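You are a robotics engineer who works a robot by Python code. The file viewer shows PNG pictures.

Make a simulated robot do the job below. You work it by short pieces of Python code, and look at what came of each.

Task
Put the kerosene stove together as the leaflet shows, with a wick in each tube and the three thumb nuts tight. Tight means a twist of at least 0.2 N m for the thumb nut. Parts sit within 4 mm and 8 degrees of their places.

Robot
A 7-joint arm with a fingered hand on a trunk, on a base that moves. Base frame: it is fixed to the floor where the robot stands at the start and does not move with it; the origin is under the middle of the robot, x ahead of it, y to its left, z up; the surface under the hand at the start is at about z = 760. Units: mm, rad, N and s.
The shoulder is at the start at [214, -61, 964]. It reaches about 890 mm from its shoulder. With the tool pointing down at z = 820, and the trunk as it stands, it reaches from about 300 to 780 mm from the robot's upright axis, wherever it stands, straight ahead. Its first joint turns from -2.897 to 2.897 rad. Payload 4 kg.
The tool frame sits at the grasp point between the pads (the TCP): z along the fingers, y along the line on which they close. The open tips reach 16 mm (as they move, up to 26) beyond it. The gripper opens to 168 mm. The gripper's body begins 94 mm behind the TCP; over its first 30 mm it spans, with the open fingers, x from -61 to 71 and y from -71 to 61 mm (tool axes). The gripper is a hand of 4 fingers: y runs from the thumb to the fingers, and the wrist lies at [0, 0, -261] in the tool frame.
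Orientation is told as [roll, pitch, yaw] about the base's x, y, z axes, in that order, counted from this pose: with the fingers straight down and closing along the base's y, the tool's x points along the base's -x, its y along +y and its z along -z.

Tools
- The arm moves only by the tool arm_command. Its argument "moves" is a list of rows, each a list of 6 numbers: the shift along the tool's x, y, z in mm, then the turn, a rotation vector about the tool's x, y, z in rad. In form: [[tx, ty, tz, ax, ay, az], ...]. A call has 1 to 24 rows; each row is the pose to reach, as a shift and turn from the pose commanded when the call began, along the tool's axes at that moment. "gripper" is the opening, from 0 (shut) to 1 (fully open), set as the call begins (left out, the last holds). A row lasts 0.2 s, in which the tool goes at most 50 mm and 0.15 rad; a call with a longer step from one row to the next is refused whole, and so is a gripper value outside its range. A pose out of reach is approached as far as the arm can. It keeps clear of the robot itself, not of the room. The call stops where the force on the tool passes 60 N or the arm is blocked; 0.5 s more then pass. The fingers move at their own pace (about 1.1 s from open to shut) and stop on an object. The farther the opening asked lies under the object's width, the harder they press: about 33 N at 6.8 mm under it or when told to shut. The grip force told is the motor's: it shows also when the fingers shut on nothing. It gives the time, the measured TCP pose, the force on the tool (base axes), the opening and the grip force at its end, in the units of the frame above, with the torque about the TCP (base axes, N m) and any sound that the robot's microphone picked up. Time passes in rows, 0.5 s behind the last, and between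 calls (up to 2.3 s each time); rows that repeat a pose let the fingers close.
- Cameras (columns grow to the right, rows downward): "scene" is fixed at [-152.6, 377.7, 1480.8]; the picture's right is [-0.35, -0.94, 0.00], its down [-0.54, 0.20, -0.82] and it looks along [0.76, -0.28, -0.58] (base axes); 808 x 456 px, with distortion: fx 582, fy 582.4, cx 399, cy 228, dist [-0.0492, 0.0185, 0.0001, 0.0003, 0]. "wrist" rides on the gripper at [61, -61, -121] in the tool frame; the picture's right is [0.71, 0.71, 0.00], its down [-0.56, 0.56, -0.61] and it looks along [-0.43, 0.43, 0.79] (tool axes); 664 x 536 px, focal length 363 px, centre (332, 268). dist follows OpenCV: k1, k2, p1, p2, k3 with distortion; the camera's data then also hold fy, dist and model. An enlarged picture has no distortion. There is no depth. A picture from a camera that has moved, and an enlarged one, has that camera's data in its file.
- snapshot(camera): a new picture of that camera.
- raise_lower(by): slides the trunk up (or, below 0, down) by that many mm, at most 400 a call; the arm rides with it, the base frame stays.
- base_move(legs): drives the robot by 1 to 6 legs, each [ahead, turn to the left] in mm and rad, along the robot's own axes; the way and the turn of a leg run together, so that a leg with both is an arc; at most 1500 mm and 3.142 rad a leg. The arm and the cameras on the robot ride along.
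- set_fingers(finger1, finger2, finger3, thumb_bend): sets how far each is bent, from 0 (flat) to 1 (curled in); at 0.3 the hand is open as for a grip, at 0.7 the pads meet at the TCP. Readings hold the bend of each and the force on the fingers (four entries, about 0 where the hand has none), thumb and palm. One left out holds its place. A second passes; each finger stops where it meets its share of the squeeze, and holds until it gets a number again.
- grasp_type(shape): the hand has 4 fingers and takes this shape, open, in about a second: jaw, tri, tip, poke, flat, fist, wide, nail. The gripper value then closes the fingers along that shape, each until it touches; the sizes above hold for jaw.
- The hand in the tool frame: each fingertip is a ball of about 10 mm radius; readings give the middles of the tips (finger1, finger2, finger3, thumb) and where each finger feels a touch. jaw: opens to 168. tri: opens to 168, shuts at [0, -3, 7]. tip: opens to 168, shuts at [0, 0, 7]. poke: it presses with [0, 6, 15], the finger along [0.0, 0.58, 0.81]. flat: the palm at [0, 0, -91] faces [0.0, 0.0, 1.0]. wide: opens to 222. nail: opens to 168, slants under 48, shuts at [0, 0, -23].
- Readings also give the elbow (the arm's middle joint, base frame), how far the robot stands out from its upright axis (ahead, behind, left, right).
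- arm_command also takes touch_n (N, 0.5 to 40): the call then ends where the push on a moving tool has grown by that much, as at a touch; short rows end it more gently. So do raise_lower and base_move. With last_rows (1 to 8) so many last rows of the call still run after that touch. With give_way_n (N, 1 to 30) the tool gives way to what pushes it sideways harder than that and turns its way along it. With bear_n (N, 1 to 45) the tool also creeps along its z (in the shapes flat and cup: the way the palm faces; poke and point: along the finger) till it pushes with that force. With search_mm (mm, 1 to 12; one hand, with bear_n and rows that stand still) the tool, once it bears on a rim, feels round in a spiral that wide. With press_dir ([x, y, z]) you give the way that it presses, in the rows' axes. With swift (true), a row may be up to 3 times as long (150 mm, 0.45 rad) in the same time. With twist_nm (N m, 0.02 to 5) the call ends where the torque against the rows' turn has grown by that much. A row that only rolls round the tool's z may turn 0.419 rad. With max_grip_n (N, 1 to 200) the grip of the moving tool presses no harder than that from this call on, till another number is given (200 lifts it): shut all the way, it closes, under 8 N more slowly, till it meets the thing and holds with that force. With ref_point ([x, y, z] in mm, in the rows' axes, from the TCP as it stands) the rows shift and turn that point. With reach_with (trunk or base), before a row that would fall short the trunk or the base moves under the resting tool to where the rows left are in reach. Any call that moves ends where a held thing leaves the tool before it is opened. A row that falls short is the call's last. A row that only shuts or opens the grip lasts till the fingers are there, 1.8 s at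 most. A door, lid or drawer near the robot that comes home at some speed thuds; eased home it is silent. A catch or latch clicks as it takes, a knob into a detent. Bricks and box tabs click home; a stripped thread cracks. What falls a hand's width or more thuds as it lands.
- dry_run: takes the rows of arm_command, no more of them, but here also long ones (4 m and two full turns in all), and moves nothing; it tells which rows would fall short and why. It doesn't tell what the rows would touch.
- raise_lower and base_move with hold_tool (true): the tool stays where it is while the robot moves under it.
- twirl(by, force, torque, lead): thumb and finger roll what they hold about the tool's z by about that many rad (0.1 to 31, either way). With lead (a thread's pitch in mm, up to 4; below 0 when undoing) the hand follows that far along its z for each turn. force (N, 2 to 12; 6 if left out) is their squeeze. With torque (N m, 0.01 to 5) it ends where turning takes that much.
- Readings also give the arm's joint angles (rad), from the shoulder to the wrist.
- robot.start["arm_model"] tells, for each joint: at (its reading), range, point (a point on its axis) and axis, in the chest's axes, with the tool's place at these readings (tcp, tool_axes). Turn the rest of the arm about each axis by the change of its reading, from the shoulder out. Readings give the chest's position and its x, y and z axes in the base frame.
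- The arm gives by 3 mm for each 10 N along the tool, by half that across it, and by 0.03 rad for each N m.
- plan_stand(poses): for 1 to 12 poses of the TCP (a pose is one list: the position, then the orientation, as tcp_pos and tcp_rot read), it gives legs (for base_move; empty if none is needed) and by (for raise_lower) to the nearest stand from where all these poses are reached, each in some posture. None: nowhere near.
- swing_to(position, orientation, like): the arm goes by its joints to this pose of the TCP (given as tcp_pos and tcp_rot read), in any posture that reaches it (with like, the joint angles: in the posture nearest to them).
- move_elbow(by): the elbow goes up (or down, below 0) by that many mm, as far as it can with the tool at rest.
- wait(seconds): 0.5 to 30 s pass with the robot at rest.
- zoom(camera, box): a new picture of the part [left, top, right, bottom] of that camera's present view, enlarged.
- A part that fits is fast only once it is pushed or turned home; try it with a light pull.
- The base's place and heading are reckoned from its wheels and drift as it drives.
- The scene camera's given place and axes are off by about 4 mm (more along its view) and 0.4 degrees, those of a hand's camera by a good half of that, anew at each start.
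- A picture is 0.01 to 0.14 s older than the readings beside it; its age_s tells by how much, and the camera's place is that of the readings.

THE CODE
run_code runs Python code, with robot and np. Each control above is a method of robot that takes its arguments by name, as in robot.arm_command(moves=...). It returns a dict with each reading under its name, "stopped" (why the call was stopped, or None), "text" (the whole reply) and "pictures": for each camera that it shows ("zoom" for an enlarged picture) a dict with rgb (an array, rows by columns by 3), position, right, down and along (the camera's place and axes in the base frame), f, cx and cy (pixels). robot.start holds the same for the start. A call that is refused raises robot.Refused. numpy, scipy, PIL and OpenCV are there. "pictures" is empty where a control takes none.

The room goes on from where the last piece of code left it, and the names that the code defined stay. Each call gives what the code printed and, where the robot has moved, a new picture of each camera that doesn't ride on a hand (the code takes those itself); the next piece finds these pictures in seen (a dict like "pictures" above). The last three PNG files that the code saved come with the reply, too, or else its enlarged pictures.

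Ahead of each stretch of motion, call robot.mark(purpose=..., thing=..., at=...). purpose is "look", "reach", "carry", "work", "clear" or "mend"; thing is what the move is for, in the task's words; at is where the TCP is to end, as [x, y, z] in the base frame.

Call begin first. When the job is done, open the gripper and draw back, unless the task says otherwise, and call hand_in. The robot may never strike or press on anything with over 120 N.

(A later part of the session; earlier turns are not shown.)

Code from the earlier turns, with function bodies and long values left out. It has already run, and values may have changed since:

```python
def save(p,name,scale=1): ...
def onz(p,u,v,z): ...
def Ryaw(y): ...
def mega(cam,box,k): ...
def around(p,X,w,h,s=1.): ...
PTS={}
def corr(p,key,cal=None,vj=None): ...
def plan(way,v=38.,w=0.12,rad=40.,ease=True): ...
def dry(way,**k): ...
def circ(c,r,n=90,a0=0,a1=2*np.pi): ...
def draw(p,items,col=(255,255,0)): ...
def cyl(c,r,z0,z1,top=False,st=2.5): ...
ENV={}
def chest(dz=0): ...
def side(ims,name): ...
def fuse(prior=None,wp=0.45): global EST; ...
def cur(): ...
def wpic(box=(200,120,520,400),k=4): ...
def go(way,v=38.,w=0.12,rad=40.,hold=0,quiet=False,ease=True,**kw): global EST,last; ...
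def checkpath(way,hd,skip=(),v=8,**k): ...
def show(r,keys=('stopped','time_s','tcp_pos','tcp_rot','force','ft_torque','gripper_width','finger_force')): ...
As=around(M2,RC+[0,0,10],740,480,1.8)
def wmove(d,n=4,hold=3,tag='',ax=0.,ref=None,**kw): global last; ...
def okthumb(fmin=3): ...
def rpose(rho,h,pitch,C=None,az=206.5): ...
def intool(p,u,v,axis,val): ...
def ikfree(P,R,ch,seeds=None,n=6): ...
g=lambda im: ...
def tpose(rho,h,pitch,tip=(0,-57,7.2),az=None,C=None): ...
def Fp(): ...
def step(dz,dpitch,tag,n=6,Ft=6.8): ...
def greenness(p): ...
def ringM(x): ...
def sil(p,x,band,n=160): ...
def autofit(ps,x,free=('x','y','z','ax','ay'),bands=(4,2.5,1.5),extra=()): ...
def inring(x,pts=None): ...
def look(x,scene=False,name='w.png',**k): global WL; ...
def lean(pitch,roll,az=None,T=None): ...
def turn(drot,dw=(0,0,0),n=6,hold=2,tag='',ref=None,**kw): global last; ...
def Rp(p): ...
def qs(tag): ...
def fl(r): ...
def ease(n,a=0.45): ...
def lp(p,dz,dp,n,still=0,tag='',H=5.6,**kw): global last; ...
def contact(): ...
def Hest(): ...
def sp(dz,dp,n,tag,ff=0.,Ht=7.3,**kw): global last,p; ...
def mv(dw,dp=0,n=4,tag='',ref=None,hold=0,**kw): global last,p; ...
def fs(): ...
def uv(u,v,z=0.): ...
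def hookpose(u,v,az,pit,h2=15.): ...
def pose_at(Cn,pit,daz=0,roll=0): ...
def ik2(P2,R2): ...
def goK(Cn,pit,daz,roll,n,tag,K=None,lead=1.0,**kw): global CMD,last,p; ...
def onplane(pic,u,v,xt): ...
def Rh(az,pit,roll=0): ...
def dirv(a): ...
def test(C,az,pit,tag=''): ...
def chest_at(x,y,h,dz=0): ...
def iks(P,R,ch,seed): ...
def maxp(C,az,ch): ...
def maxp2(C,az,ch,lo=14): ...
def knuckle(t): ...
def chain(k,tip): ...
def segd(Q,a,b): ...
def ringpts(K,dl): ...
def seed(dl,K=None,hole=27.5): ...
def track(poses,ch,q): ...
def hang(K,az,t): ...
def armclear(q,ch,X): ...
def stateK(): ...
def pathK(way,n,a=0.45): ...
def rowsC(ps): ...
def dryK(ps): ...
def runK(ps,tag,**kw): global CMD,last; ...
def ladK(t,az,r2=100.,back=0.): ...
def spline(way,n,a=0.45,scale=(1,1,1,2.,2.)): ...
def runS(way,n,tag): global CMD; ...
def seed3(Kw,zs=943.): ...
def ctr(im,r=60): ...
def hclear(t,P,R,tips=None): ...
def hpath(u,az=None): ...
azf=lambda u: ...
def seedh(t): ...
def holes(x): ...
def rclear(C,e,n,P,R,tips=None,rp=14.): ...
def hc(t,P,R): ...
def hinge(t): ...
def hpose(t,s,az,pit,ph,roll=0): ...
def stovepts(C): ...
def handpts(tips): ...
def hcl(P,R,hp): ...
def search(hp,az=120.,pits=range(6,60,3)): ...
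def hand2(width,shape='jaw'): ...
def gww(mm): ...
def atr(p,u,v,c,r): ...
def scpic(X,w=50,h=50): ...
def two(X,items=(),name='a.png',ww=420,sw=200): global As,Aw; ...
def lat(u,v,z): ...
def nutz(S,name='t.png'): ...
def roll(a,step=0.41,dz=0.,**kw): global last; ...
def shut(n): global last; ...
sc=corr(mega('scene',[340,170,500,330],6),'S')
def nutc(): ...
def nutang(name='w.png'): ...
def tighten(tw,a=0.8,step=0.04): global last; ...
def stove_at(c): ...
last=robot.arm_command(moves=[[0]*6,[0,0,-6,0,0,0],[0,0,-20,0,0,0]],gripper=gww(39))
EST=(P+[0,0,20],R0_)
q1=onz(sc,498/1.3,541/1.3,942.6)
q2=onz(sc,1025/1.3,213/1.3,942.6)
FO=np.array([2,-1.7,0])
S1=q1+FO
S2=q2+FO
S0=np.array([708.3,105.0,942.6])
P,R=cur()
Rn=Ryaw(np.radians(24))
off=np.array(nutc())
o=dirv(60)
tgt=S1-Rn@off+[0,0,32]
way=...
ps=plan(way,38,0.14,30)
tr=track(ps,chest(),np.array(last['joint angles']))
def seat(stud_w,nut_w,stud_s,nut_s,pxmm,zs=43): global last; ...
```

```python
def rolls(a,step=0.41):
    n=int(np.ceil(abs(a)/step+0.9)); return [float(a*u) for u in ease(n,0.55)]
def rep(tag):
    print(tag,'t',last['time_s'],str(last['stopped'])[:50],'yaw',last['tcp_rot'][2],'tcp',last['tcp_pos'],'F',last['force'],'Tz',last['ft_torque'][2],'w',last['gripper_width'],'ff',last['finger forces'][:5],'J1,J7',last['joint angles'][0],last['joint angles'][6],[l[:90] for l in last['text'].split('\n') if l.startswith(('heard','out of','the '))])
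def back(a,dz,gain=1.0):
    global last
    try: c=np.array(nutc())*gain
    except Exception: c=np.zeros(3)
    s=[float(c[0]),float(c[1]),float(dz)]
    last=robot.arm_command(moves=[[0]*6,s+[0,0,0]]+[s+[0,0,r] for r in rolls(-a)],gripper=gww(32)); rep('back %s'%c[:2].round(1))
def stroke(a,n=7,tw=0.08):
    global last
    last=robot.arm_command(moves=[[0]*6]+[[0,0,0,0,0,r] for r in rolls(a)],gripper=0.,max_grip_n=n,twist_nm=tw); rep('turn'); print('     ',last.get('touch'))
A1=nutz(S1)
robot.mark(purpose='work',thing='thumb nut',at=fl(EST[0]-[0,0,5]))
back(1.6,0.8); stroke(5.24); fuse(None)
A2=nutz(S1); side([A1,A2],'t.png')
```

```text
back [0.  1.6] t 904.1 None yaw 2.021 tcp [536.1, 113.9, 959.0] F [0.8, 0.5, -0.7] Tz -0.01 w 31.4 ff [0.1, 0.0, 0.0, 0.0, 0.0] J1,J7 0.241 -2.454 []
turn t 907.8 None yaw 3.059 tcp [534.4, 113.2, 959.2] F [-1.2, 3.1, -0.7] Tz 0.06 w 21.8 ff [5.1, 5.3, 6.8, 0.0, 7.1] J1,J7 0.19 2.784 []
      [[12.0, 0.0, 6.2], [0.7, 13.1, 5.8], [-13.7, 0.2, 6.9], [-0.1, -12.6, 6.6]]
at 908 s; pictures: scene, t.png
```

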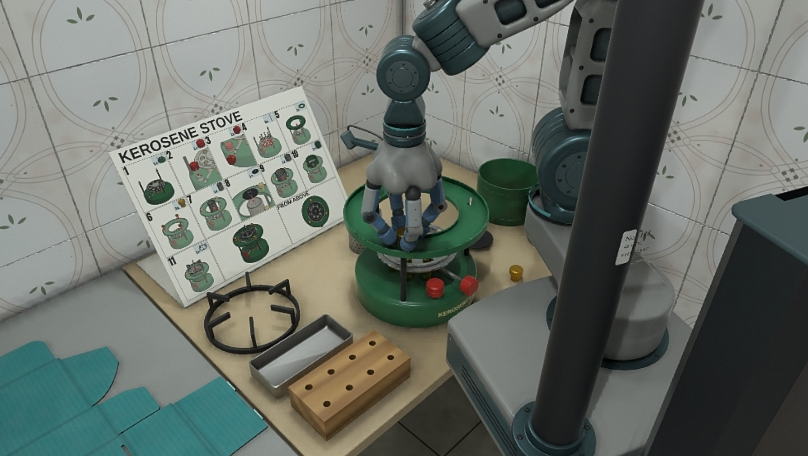

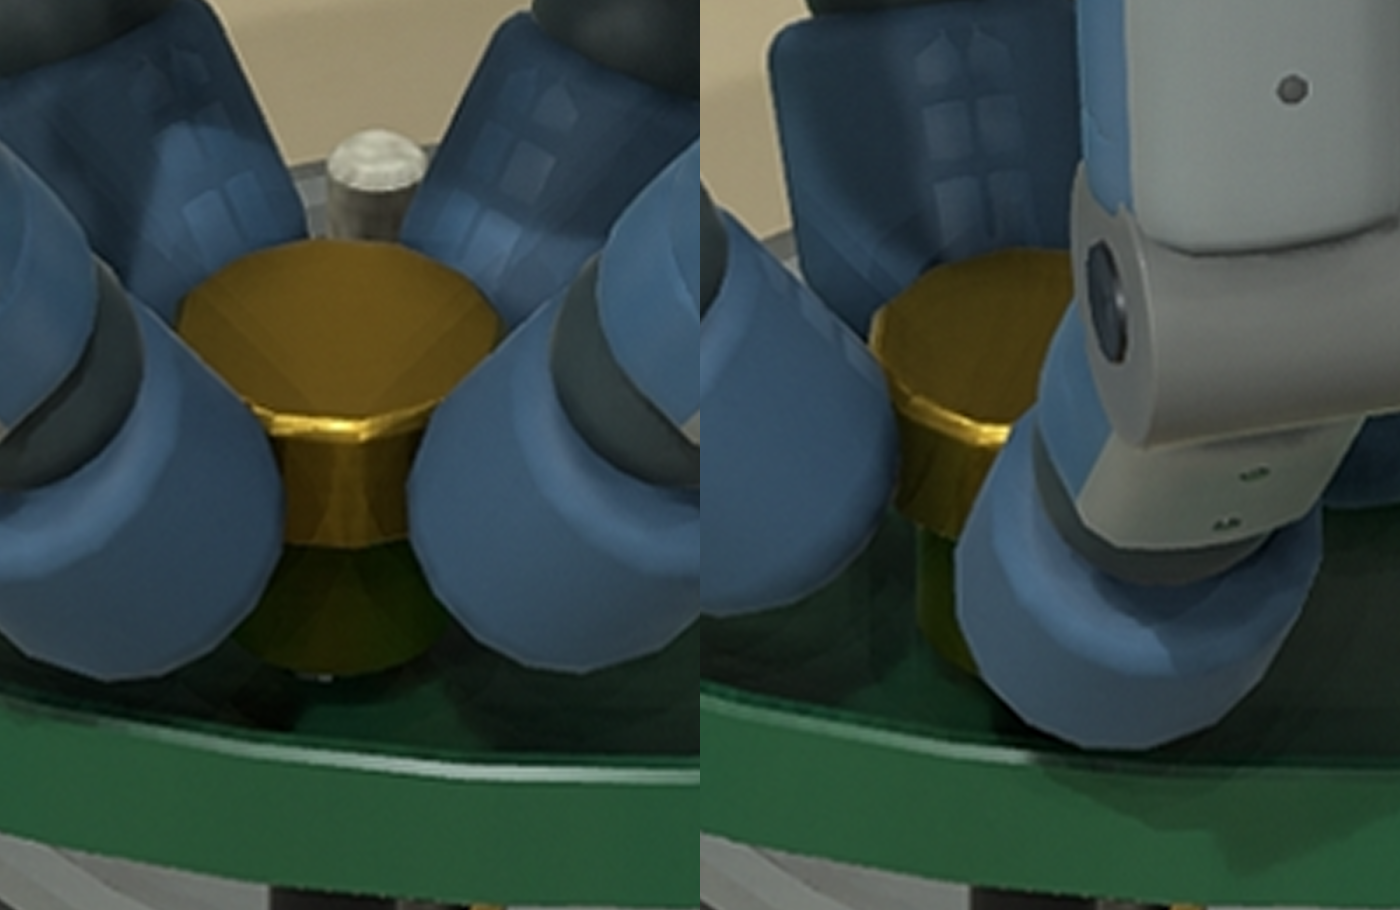

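```python
for k in range(4):
    back(5.24,0.7,0.6)
    if last['stopped']: break
    stroke(5.24,tw=0.13)
    if last['stopped'] or np.hypot(*last['force'][:2])>6: break
fuse(None); A3=nutz(S1); side([A2,A3],'t.png')
```

```text
back [-0.5  0.2] t 912.5 None yaw 2.021 tcp [534.8, 112.9, 959.8] F [-0.7, 0.0, -0.9] Tz 0.02 w 32.0 ff [0.1, 0.1, 0.0, 0.0, 0.0] J1,J7 0.325 -2.445 []
turn t 916.4 None yaw 3.053 tcp [536.3, 113.8, 959.0] F [-0.2, 4.0, 0.1] Tz 0.02 w 22.5 ff [4.8, 5.1, 5.8, 0.0, 7.1] J1,J7 0.159 2.782 []
      [[11.7, -0.2, 5.8], [-0.4, 12.5, 5.7], [-12.9, -0.1, 7.2], [0.4, -13.5, 6.4]]
back [-0.4 -0.3] t 920.6 None yaw 2.017 tcp [535.0, 113.7, 958.1] F [-0.4, 0.2, 0.6] Tz 0.02 w 30.5 ff [0.0, 0.0, 0.1, 0.0, 0.0] J1,J7 0.318 -2.442 []
turn t 925.2 None yaw 3.06 tcp [534.9, 113.4, 958.8] F [-0.3, 0.2, -0.2] Tz -0.02 w 23.9 ff [4.8, 5.8, 5.9, 0.1, 6.2] J1,J7 0.145 2.773 []
      [[13.3, 0.0, 6.5], [-0.2, 13.7, 6.2], [-12.2, -0.5, 5.8], [-0.2, -12.9, 6.4]]
back [0.3 0.2] t 930.0 None yaw 2.015 tcp [534.8, 113.4, 958.9] F [-0.5, 0.3, -0.7] Tz 0.0 w 32.9 ff [0.0, 0.0, 0.0, 0.0, 0.1] J1,J7 0.314 -2.436 []
turn t 934.2 None yaw 3.061 tcp [535.4, 112.9, 956.9] F [0.5, 0.9, -0.2] Tz 0.01 w 23.4 ff [4.5, 3.6, 3.9, 0.1, 4.1] J1,J7 0.213 2.786 []
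      [[12.9, 0.6, 7.1], [0.5, 12.7, 6.2], [-12.7, 0.1, 6.5], [-0.7, -13.3, 6.2]]
back [ 0.1 -0.2] t 938.9 None yaw 2.014 tcp [535.0, 113.2, 957.0] F [-0.4, -0.1, -0.9] Tz 0.05 w 31.0 ff [0.0, 0.1, 0.1, 0.1, 0.0] J1,J7 0.328 -2.436 []
turn t 942.6 None yaw 3.055 tcp [535.0, 113.6, 956.6] F [-0.1, 2.3, 0.8] Tz 0.06 w 21.4 ff [6.2, 5.2, 6.3, 0.0, 6.9] J1,J7 0.168 2.784 []
      [[13.2, -0.3, 6.4], [-0.1, 13.2, 6.0], [-13.2, 0.2, 7.6], [-0.2, -13.0, 5.7]]
at 943 s; pictures: scene, t.png
```

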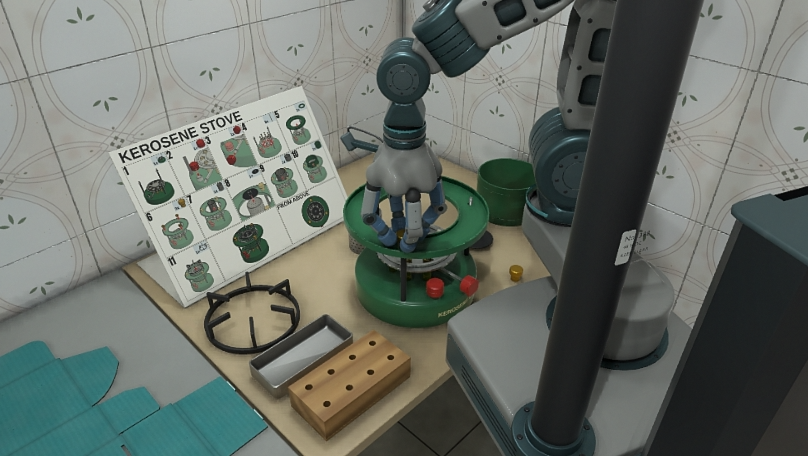

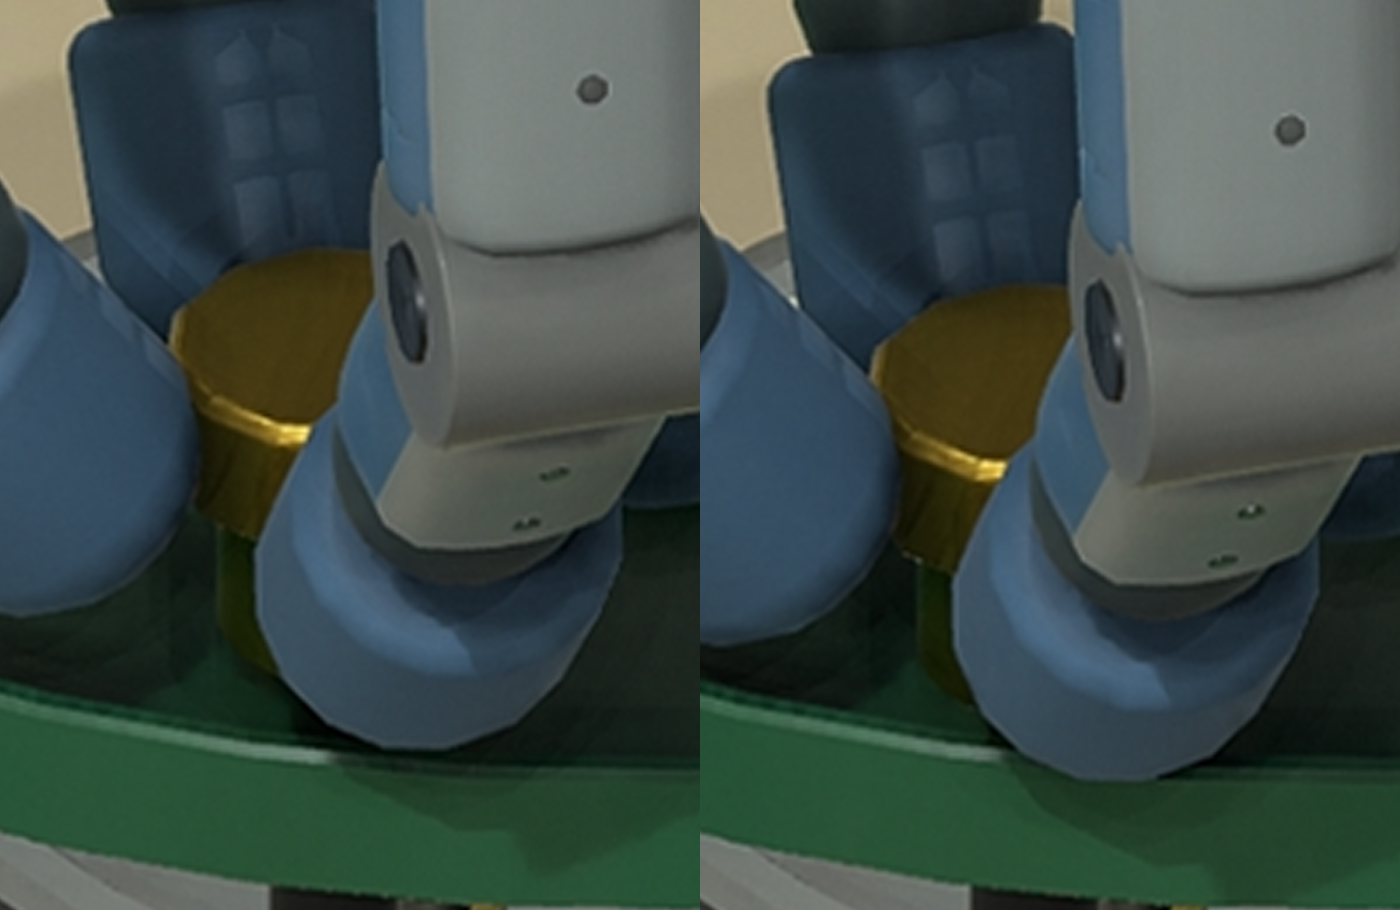

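```python
def final(a=4.19):
    global last
    back(a,0.3,0.6); shut(18); y0=last['tcp_rot'][2]
    last=robot.arm_command(moves=[[0,0,0,0,0,0.15*(i+1)] for i in range(24)],twist_nm=0.30); rep('tighten'); print('turned',round((y0-last['tcp_rot'][2])%(2*np.pi),2),last['touch'])
fuse(None); final(); fuse(None); A4=nutz(S1); side([A3,A4],'t.png')
```

```text
back [0.  0.1] t 946.4 None yaw 0.97 tcp [534.4, 113.3, 956.9] F [0.4, 0.1, -0.1] Tz 0.02 w 30.8 ff [0.1, 0.0, 0.0, 0.0, 0.0] J1,J7 0.3 -1.395 []
shut 947.3 20.5 [11.6, 11.5, 11.6, 0.0, 12.2, 0.0] [[12.0, 1.1, 7.1], [-1.0, 12.4, 7.0], [-14.3, -0.8, 6.9], [0.9, -13.1, 5.8]] [0.3, 0.4, 0.0]
tighten t 951.4 stopped in row 13: the torque grew by the amount a yaw -0.855 tcp [534.6, 114.0, 956.3] F [-0.6, 1.0, 0.3] Tz 0.13 w 21.1 ff [17.1, 17.6, 17.7, 0.1, 18.3] J1,J7 0.199 0.417 []
turned 1.82 [[12.9, 1.4, 7.1], [-0.7, 12.9, 6.4], [-15.1, -1.0, 6.3], [-0.9, -13.5, 6.1]]
at 951 s; pictures: scene, t.png
```

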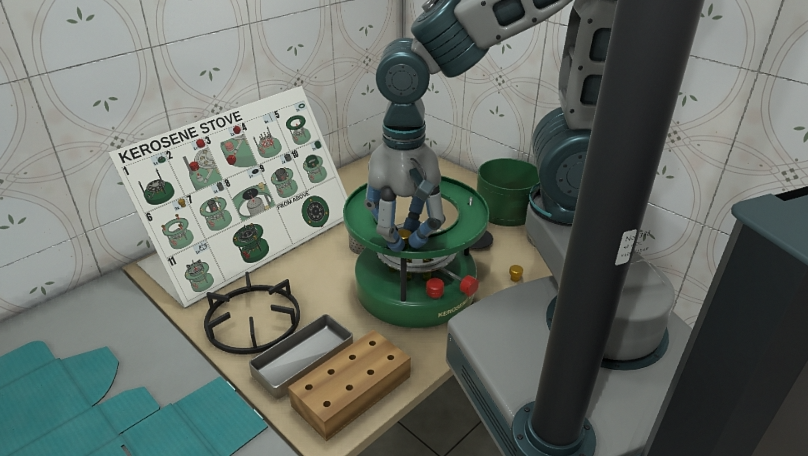

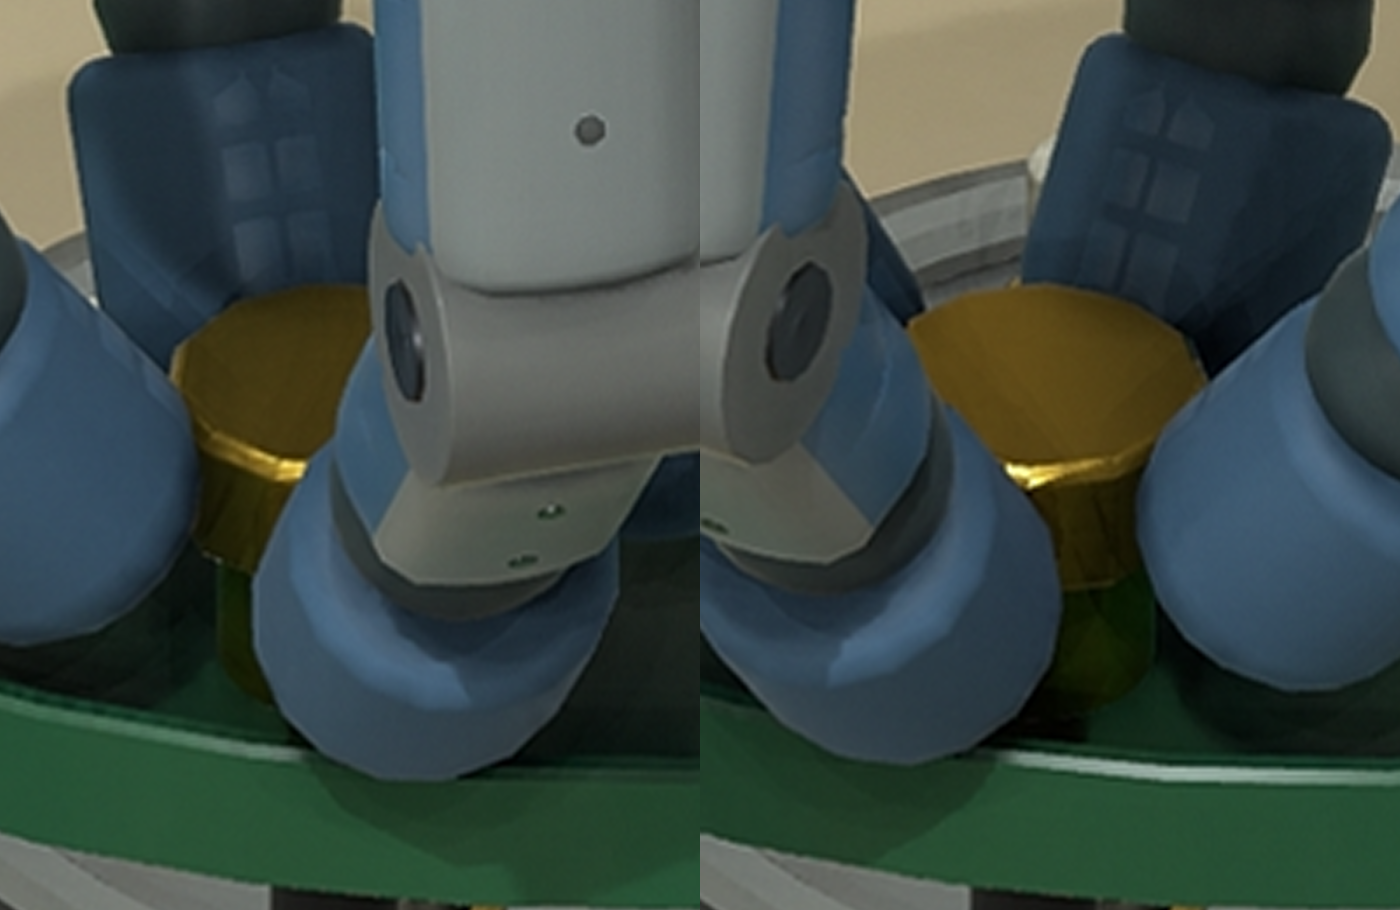

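```python
B1=nutang(); tighten(0.27,0.6); fuse(None); B2=nutang(); side([B1,B2],'w.png')
```

```text
turned 0.575 stopped in row 15: the torque grew by the amount asked; the  F [-0.5, 0.3, 0.6] T [0.01, -0.03, 0.4] [[11.8, -0.6, 6.9], [0.0, 13.6, 6.0], [-13.6, -0.5, 6.5], [0.2, -12.9, 5.6]] []
at 957 s; pictures: scene, w.png
```

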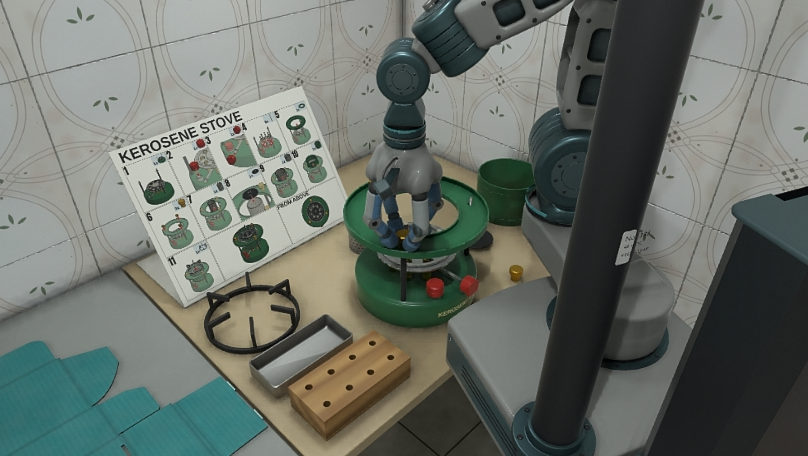

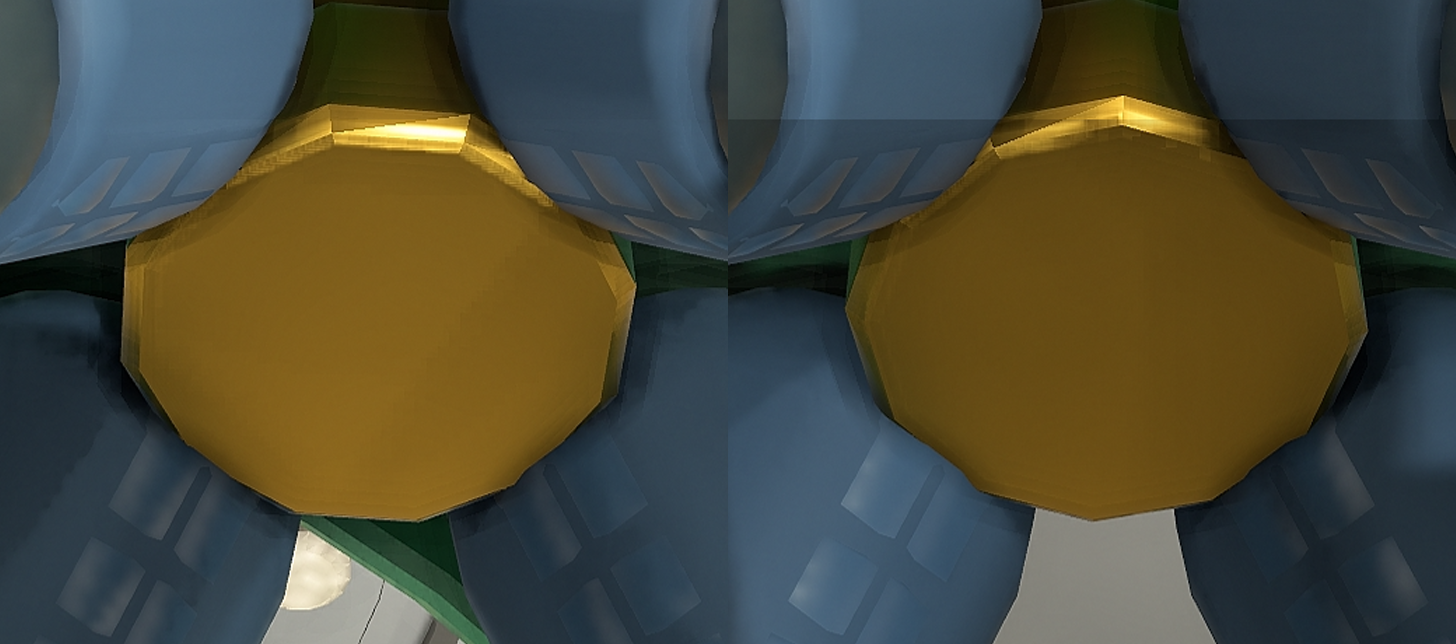

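```python
stove_at([619,59.5]); ENV['nut1']=cyl([535,113.4],12.7,927,952.5,True)
for k,c in (('post0',S0),('post1',S1),('post2',S2)): ENV[k]=np.concatenate([cyl(c,5,820,924),cyl(c,3,924,943)])
ms=scpic(PTS['N2']); A=around(ms,PTS['N2']-[0,0,8],200,200,4); save(draw(A,[circ(PTS['N2'],11.7,24)]),'t.png')
P,R0_=cur(); N=PTS['N2']+[2,-1.5,0]; R=Ryaw(np.radians(22)); o=dirv(257)
way=[(P+[0,0,38],R0_),(np.r_[N[:2],995]+o*8,R),(np.r_[N[:2],880]+o*8,R),(np.r_[N[:2],812]+o*1,R)]
checkpath(way,hand2(42),skip=('table','nut1'),rad=25); dry(way,rad=25)
ps=plan(way,38,0.12,25); tr=track(ps,chest(),np.array(last['joint angles'])); print([ (round(e,1),q.round(2).tolist()) for e,q in tr[::4]+[tr[-1]]])
print(robot.plan_stand(poses=[fl(np.r_[N[:2],787,0,0,0.38]),fl(np.r_[S2[:2],957,0,0,2.0]),fl(np.r_[S2[:2],957,0,0,-3.0])])['text'])
```

```text
clearance {'ring': (10.5, 'th', [535.0, 115.0, 964.0]), 'N2': (12.5, 'f2', [576.0, -131.0, 812.0])}
every row is in reach
[(np.float64(0.0), [0.16, -1.26, -0.22, 2.4, -0.01, 0.96, 0.99]), (np.float64(0.0), [0.32, -1.3, -0.34, 2.42, -0.01, 1.06, 0.47]), (np.float64(0.0), [0.51, -1.31, -0.39, 2.46, -0.01, 1.07, -0.18]), (np.float64(0.0), [0.71, -1.28, -0.4, 2.47, -0.0, 1.08, -0.87]), (np.float64(0.0), [0.91, -1.23, -0.35, 2.44, -0.0, 1.06, -1.57]), (np.float64(0.0), [1.0, -1.33, 0.11, 2.57, -0.0, 0.47, -1.61]), (np.float64(0.0), [0.99, -1.33, 0.33, 2.56, -0.0, 0.25, -1.59])]
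legs: []
by: -100.0
at 957 s; pictures: scene, t.png
```

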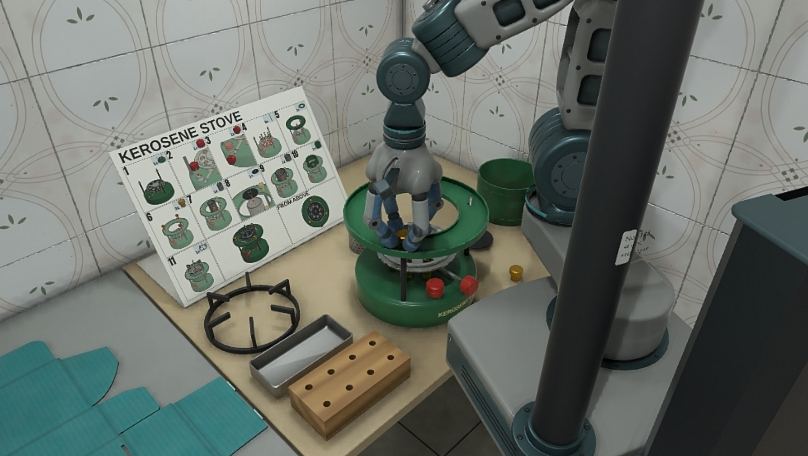

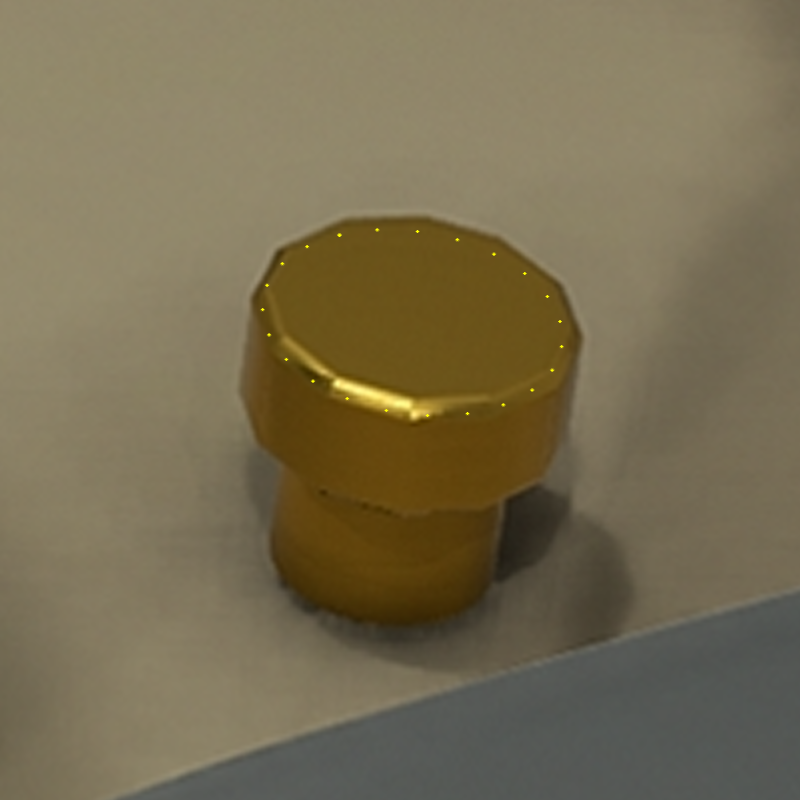

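```python
dry(way+[(np.r_[N[:2],786],R)],rad=25)
robot.mark(purpose='clear',thing='thumb nut',at=fl(P+[0,0,35]))
last=robot.arm_command(moves=[[0]*6,[0,0,-6,0,0,0],[0,0,-20,0,0,0]],gripper=gww(42)); EST=(P+[0,0,20],R0_); print(last['stopped'],last['finger forces'])
robot.mark(purpose='reach',thing='thumb nut',at=fl(np.r_[N[:2],787]))
go(way,rad=25); print(last['joint angles'],[l for l in last['text'].split('\n') if l.startswith(('heard','out of','the '))])
mz=corr(wpic((280,180,385,285),6),'Wx'); A=around(mz,N,400,400,2); save(draw(A,[circ(N,11.7,24)]),'w.png')
```

```text
every row is in reach
None [0.0, 0.0, 0.0, 0.0, 0.1, 0.0]
est [ 575.38 -131.28  811.81] [-0.002, 0.003, 0.376] stopped=None | time_s=963.1 | force=[0.3, 0.6, -0.2] | ft_torque=[0.04, 0.02, -0.01] | gripper_width=43.1 | finger_force=0.1
[1.122, -1.475, 0.302, 2.478, 0.002, 0.363, -1.569] []
at 963 s; pictures: scene, w.png
```

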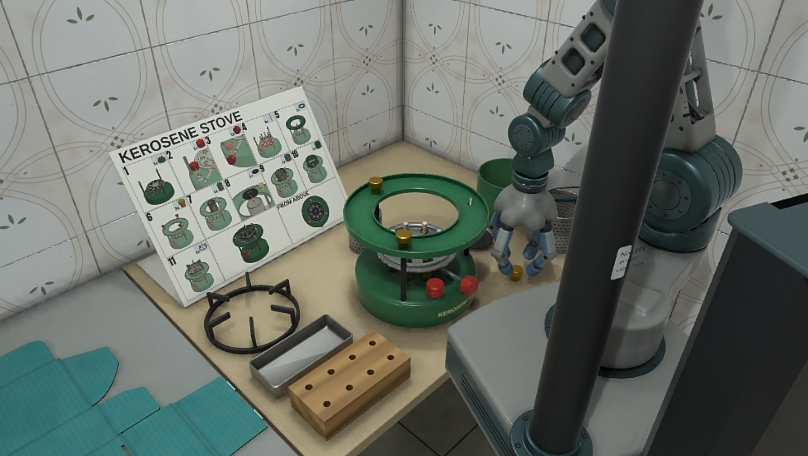

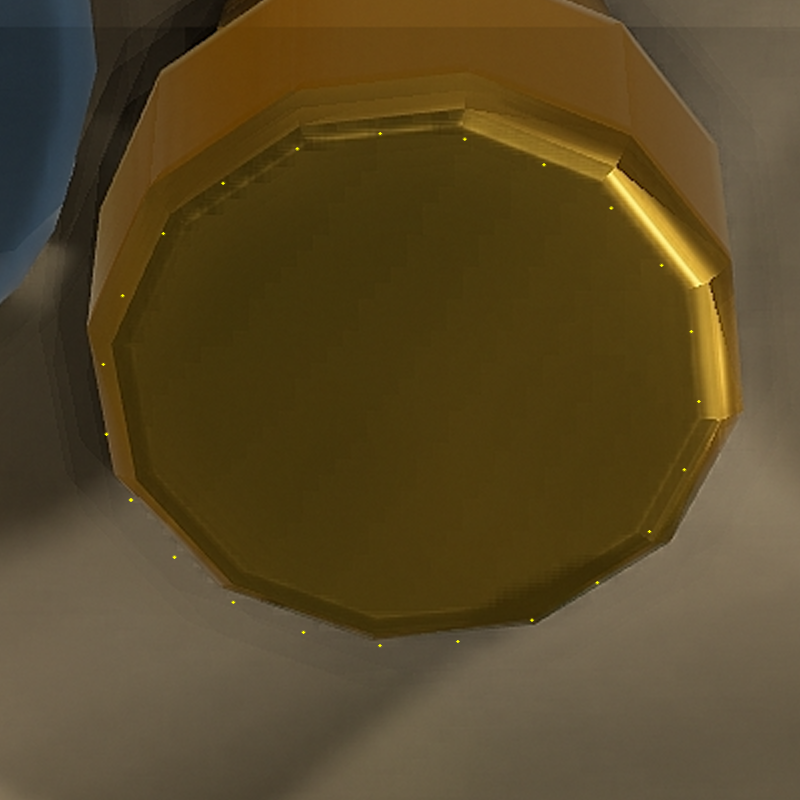

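```python
N=np.mean([onz(A,u,v,785.2) for u,v in ((111,342),(722,420),(465,108),(378,638))],0); print(N)
go([(np.r_[N[:2],787.5],R)],v=8,touch_n=4)
if not last['stopped']:
    shut(14); fuse(EST[0])
    if 17<last['gripper_width']<27:
        ENV.pop('N2',None); P,R=cur(); Rn=Ryaw(np.radians(16)); off=np.array(nutc()); o=dirv(257); tgt=S2-Rn@off+[0,0,32]
        way=[(P+o*7+[0,0,35],R),(P+o*8+[0,0,160],R),(np.r_[P[:2],997]-o*5,R),(np.r_[tgt[:2],997],Rn),(tgt,Rn)]
        checkpath(way,hand2(22)+[('nut',[0,0,18],13)],skip=('table','post2'),rad=25)
        robot.mark(purpose='carry',thing='thumb nut',at=fl(tgt))
        go(way,rad=25); print(last['touch'],last['finger forces'],last['joint angles'])
        two(S2+[0,0,5])
```

```text
[ 575.06 -130.34  785.2 ]
est [ 574.88 -130.22  786.98] [-0.001, 0.001, 0.385] stopped=None | time_s=964.6 | force=[0.0, 0.4, -0.6] | ft_torque=[-0.03, -0.02, -0.02] | gripper_width=43.1 | finger_force=0.1
shut 965.9 22.7 [10.4, 10.0, 10.9, 0.1, 10.3, 0.0] [[12.9, -0.1, 7.1], [0.1, 11.9, 5.5], [-12.6, -0.3, 7.2], [0.0, -13.8, 6.0]] [-0.2, 1.2, -0.2]
clearance {}
est [612.81 -40.68 976.86] [0.002, -0.003, 0.28] stopped=None | time_s=968.5 | force=[-0.4, 0.3, -0.8] | ft_torque=[0.01, -0.01, 0.0] | gripper_width=23.5 | finger_force=14.2
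[[11.9, 0.3, 5.8], [-0.1, 12.8, 6.5], [-13.4, -0.4, 6.2], [-0.2, -14.0, 6.2]] [12.7, 12.4, 13.3, 0.1, 13.1, 0.0] [0.876, -1.445, -0.082, 2.173, 0.0, 1.047, -1.257]
600
at 968 s; pictures: scene, a.png
```

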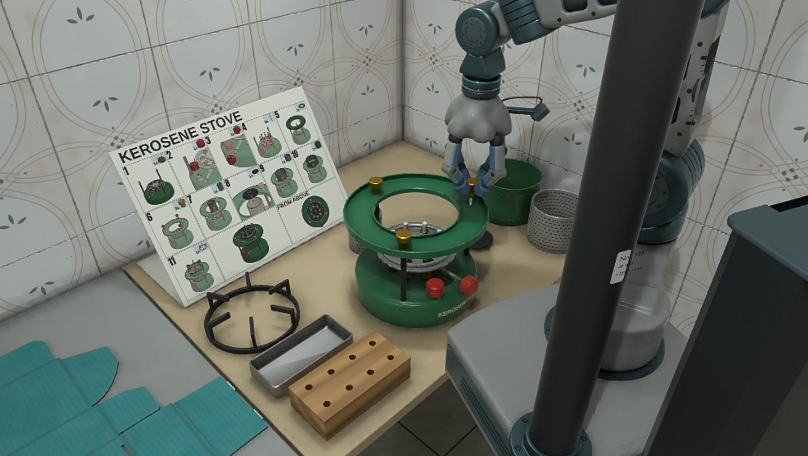

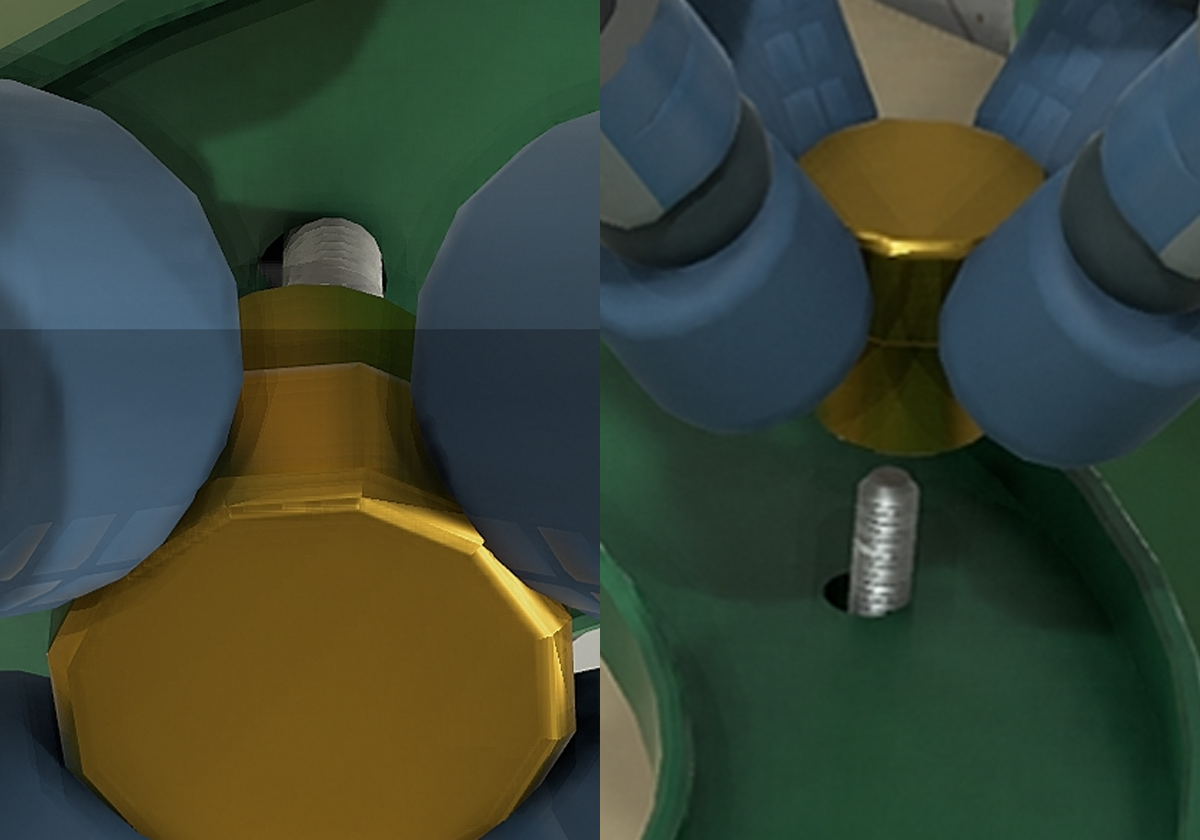

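```python
def seat(stud_w,nut_w,stud_s,nut_s,pxmm,zs=45):
    global last
    P,R=cur()
    a=(lat(*stud_w[0],zs)[0]+lat(*stud_w[1],zs)[0])/2-(lat(*nut_w[0],3)[0]+lat(*nut_w[1],3)[0])/2; b=(stud_s-nut_s)/pxmm
    ew=(R@np.array([1,1,0])/2**.5)[:2]; v=(P-As['position'])[:2]; v/=np.linalg.norm(v); es=np.array([v[1],-v[0]])
    d=np.linalg.solve(np.array([ew,es]),[a,b]); dt=R.T@np.r_[d,0]; print('wrist',round(a,2),'scene',round(b,2),'move',d.round(2))
    z0=last['tcp_pos'][2]
    rows=[[float(dt[0]),float(dt[1]),float(z),0,0,0] for z in (1,3,5,6.5,8,9.5,11,12.5,13.5,14.5,15.5,16.5,17.5,18.5,19.5)]
    last=robot.arm_command(moves=rows,touch_n=2.5); fuse(None); show(last); print('down',z0-last['tcp_pos'][2],last['touch'],EST[0])
seat([(283,270),(384,270)],[(49,655),(574,725)],895,903,10.)
two(S2+[0,0,0])
```

```text
wrist 1.21 scene -0.8 move [-0.68  1.28]
stopped=stopped in row 13: the force on the tool changed by as much  | time_s=971.6 | tcp_pos=[612.5, -40.0, 960.0] | tcp_rot=[0.002, -0.005, 0.281] | force=[1.4, 0.1, -0.4] | ft_torque=[-0.03, -0.01, 0.0] | gripper_width=23.4 | finger_force=14.2
down 16.200000000000045 [[12.2, -0.2, 6.5], [0.3, 12.2, 5.8], [-13.0, 0.3, 6.6], [0.1, -13.9, 5.6]] [612.76 -40.11 960.22]
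600
at 972 s; pictures: scene, a.png
```

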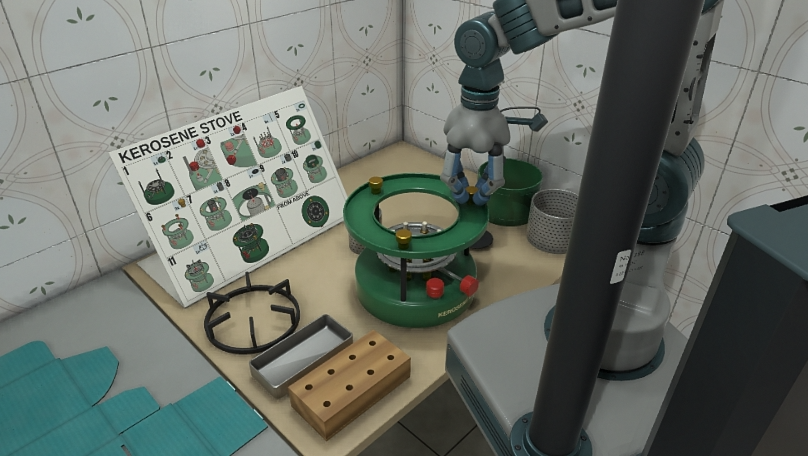

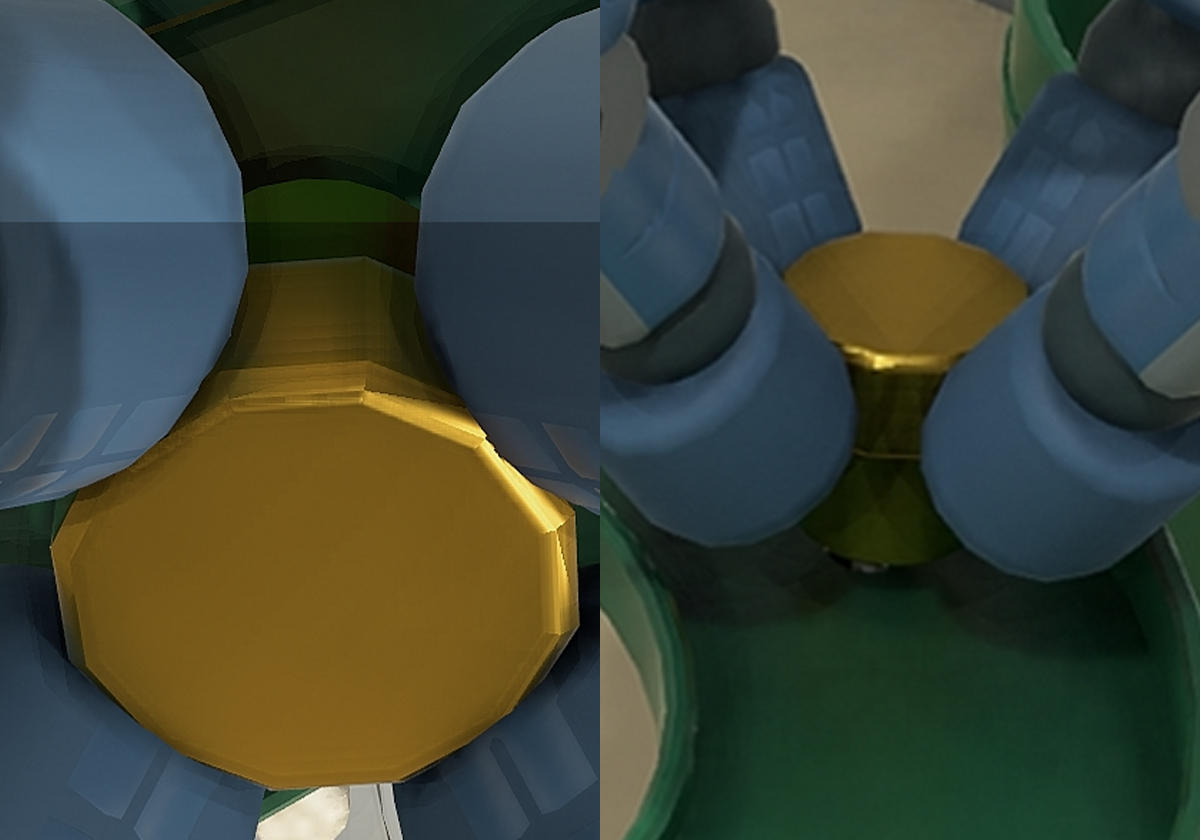

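```python
A1=nutz(S2)
robot.mark(purpose='work',thing='thumb nut',at=fl(EST[0]-[0,0,5]))
last=robot.arm_command(moves=[[0,0,0,0,0,r] for r in rolls(3.93)],max_grip_n=7,twist_nm=0.13); rep('turn')
if not last['stopped']:
  for k in range(4):
    back(5.24,0.8,0.7)
    if last['stopped']: break
    stroke(5.24,tw=0.13)
    if last['stopped'] or np.hypot(*last['force'][:2])>6: break
fuse(None); A3=nutz(S2); side([A1,A3],'t.png')
```

```text
turn t 974.3 None yaw 2.629 tcp [612.0, -41.3, 960.3] F [3.7, -3.5, -0.9] Tz 0.04 w 22.4 ff [7.2, 6.1, 6.0, 0.0, 6.3] J1,J7 0.698 2.655 []
back [ 0.7 -0.2] t 979.4 None yaw 1.592 tcp [612.7, -38.9, 959.4] F [-0.8, 0.0, 0.3] Tz -0.01 w 32.2 ff [0.1, 0.0, 0.1, 0.1, 0.0] J1,J7 0.829 -2.566 []
turn t 983.7 None yaw 2.633 tcp [610.7, -40.8, 959.4] F [-0.7, -1.8, -0.8] Tz 0.0 w 18.6 ff [5.3, 5.3, 3.8, 0.0, 4.8] J1,J7 0.641 2.642 []
      [[14.2, 0.3, 8.0], [-0.5, 13.2, 5.9], [-12.4, 0.7, 6.7], [0.0, -12.7, 6.5]]
back [0.6 0.2] t 988.6 None yaw 1.591 tcp [611.7, -39.0, 958.2] F [0.0, 0.0, -0.4] Tz 0.03 w 31.9 ff [0.0, 0.0, 0.1, 0.1, 0.0] J1,J7 0.817 -2.567 []
turn t 992.3 None yaw 2.631 tcp [611.4, -41.4, 957.5] F [-0.8, -2.2, -0.1] Tz 0.0 w 20.8 ff [7.1, 5.9, 6.1, 0.0, 6.5] J1,J7 0.675 2.649 []
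      [[14.5, 0.1, 7.0], [-0.7, 13.6, 6.2], [-11.9, -0.6, 6.7], [-0.2, -13.0, 6.4]]
back [0.9 0.2] t 996.6 None yaw 1.592 tcp [612.6, -41.2, 957.8] F [-0.1, -0.4, -0.4] Tz 0.03 w 31.6 ff [0.0, 0.0, 0.1, 0.0, 0.0] J1,J7 0.829 -2.571 []
turn t 1000.3 None yaw 2.622 tcp [613.0, -40.8, 955.6] F [-1.8, -1.7, 0.3] Tz 0.07 w 21.3 ff [5.9, 7.3, 6.3, 0.0, 5.5] J1,J7 0.665 2.653 []
      [[12.8, -0.6, 5.6], [0.0, 13.3, 7.0], [-12.5, -0.2, 7.2], [0.1, -13.1, 5.7]]
back [0.1 0.1] t 1004.7 None yaw 1.593 tcp [612.9, -40.6, 956.3] F [0.3, 0.0, 0.2] Tz 0.04 w 31.5 ff [0.0, 0.0, 0.1, 0.1, 0.0] J1,J7 0.826 -2.573 []
turn t 1008.4 None yaw 2.63 tcp [613.7, -42.0, 956.4] F [-4.5, 0.6, -0.3] Tz 0.01 w 23.0 ff [5.6, 6.4, 6.9, 0.0, 5.1] J1,J7 0.684 2.651 []
      [[12.7, 0.7, 5.4], [0.1, 13.9, 6.3], [-13.1, 0.9, 7.4], [0.0, -11.7, 6.3]]
at 1008 s; pictures: scene, t.png
```

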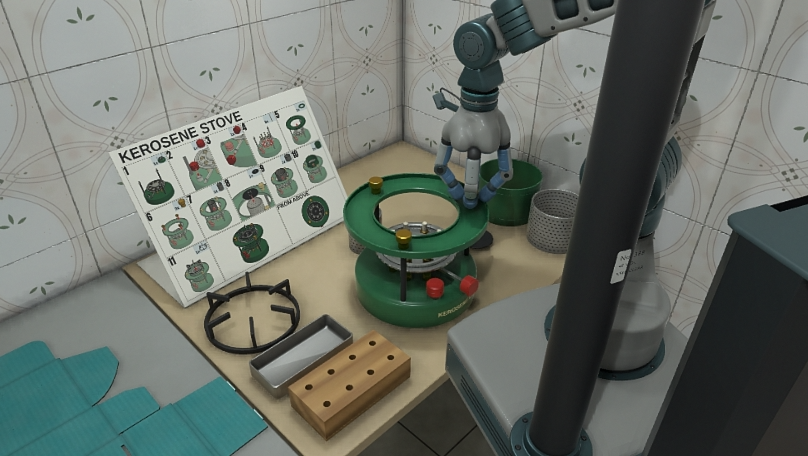

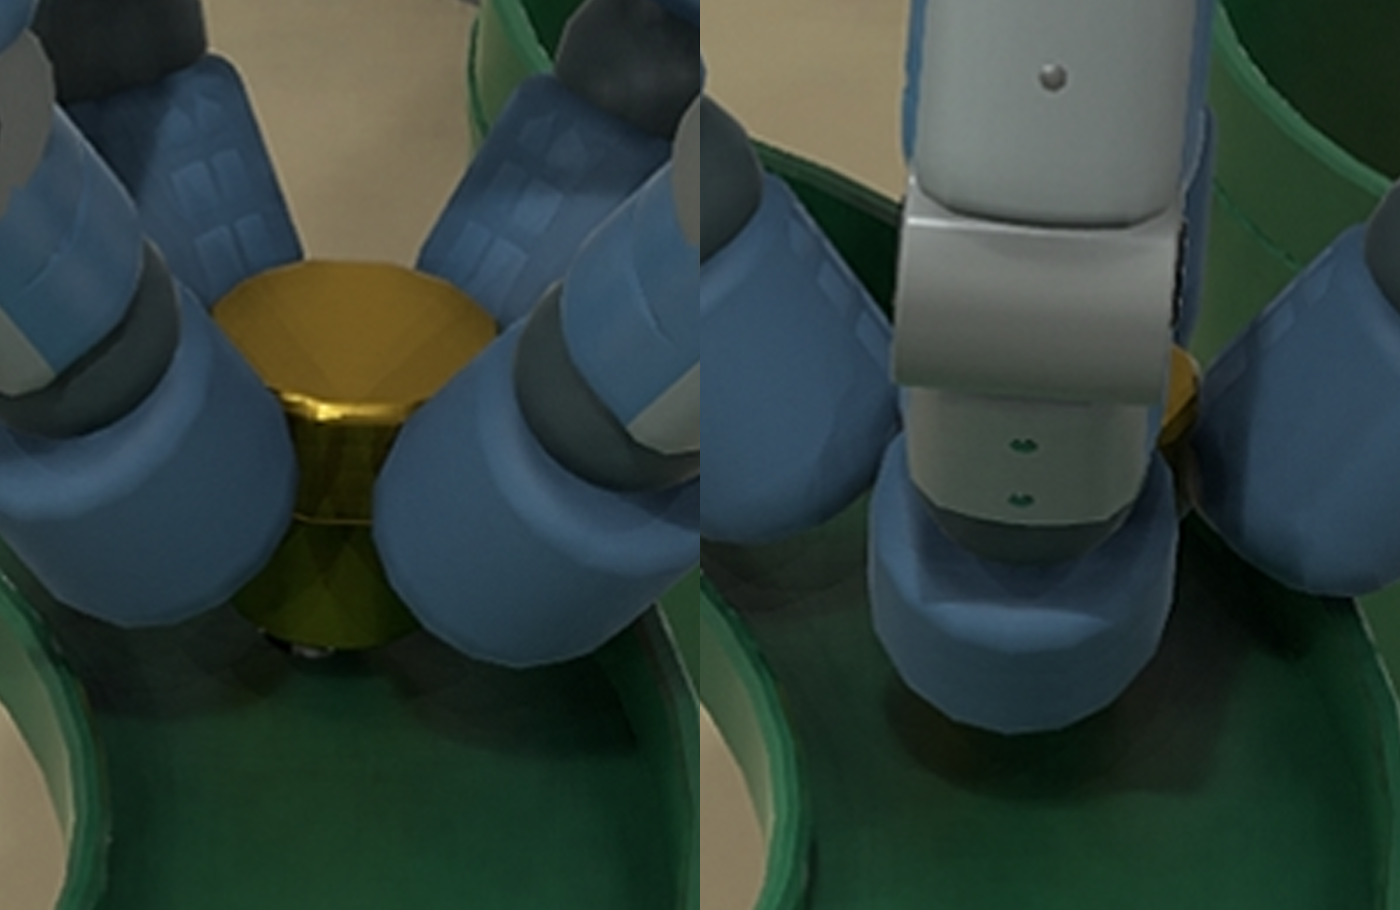

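```python
final(4.71); fuse(None)
if last['stopped']:
    B1=nutang(); tighten(0.24,0.7); fuse(None); B2=nutang(); side([B1,B2],'w.png')
save(mega('scene',[340,160,500,270],6),'z.png',1.3)
```

```text
back [-0.1  0.7] t 1012.7 None yaw 1.06 tcp [613.4, -40.8, 957.3] F [-0.1, 0.8, 0.2] Tz 0.0 w 31.6 ff [0.0, 0.1, 0.0, 0.0, 0.0] J1,J7 0.826 -2.04 []
shut 1014.0 24.3 [15.4, 16.3, 16.1, 0.0, 15.8, 0.0] [[12.1, -0.3, 6.4], [-0.4, 12.9, 5.9], [-13.9, -0.4, 5.8], [-0.9, -13.1, 5.2]] [-1.0, 0.0, -0.3]
tighten t 1019.5 stopped in row 20: the torque grew by the amount a yaw -1.81 tcp [613.1, -40.4, 956.0] F [0.3, 0.8, 1.1] Tz 0.09 w 24.2 ff [16.3, 17.4, 15.6, 0.1, 16.1] J1,J7 0.747 0.819 []
turned 2.87 [[12.0, 0.5, 5.7], [0.1, 12.5, 6.7], [-12.9, 0.4, 5.2], [-0.2, -12.7, 4.7]]
turned 0.106 stopped in row 4: the torque grew by the amount asked; the c F [-0.1, 1.7, 0.8] T [-0.01, 0.0, 0.26] [[11.9, 0.2, 5.4], [-0.2, 12.5, 5.5], [-12.8, 0.2, 4.8], [0.2, -13.1, 4.7]] []
at 1021 s; pictures: scene, w.png, z.png
```

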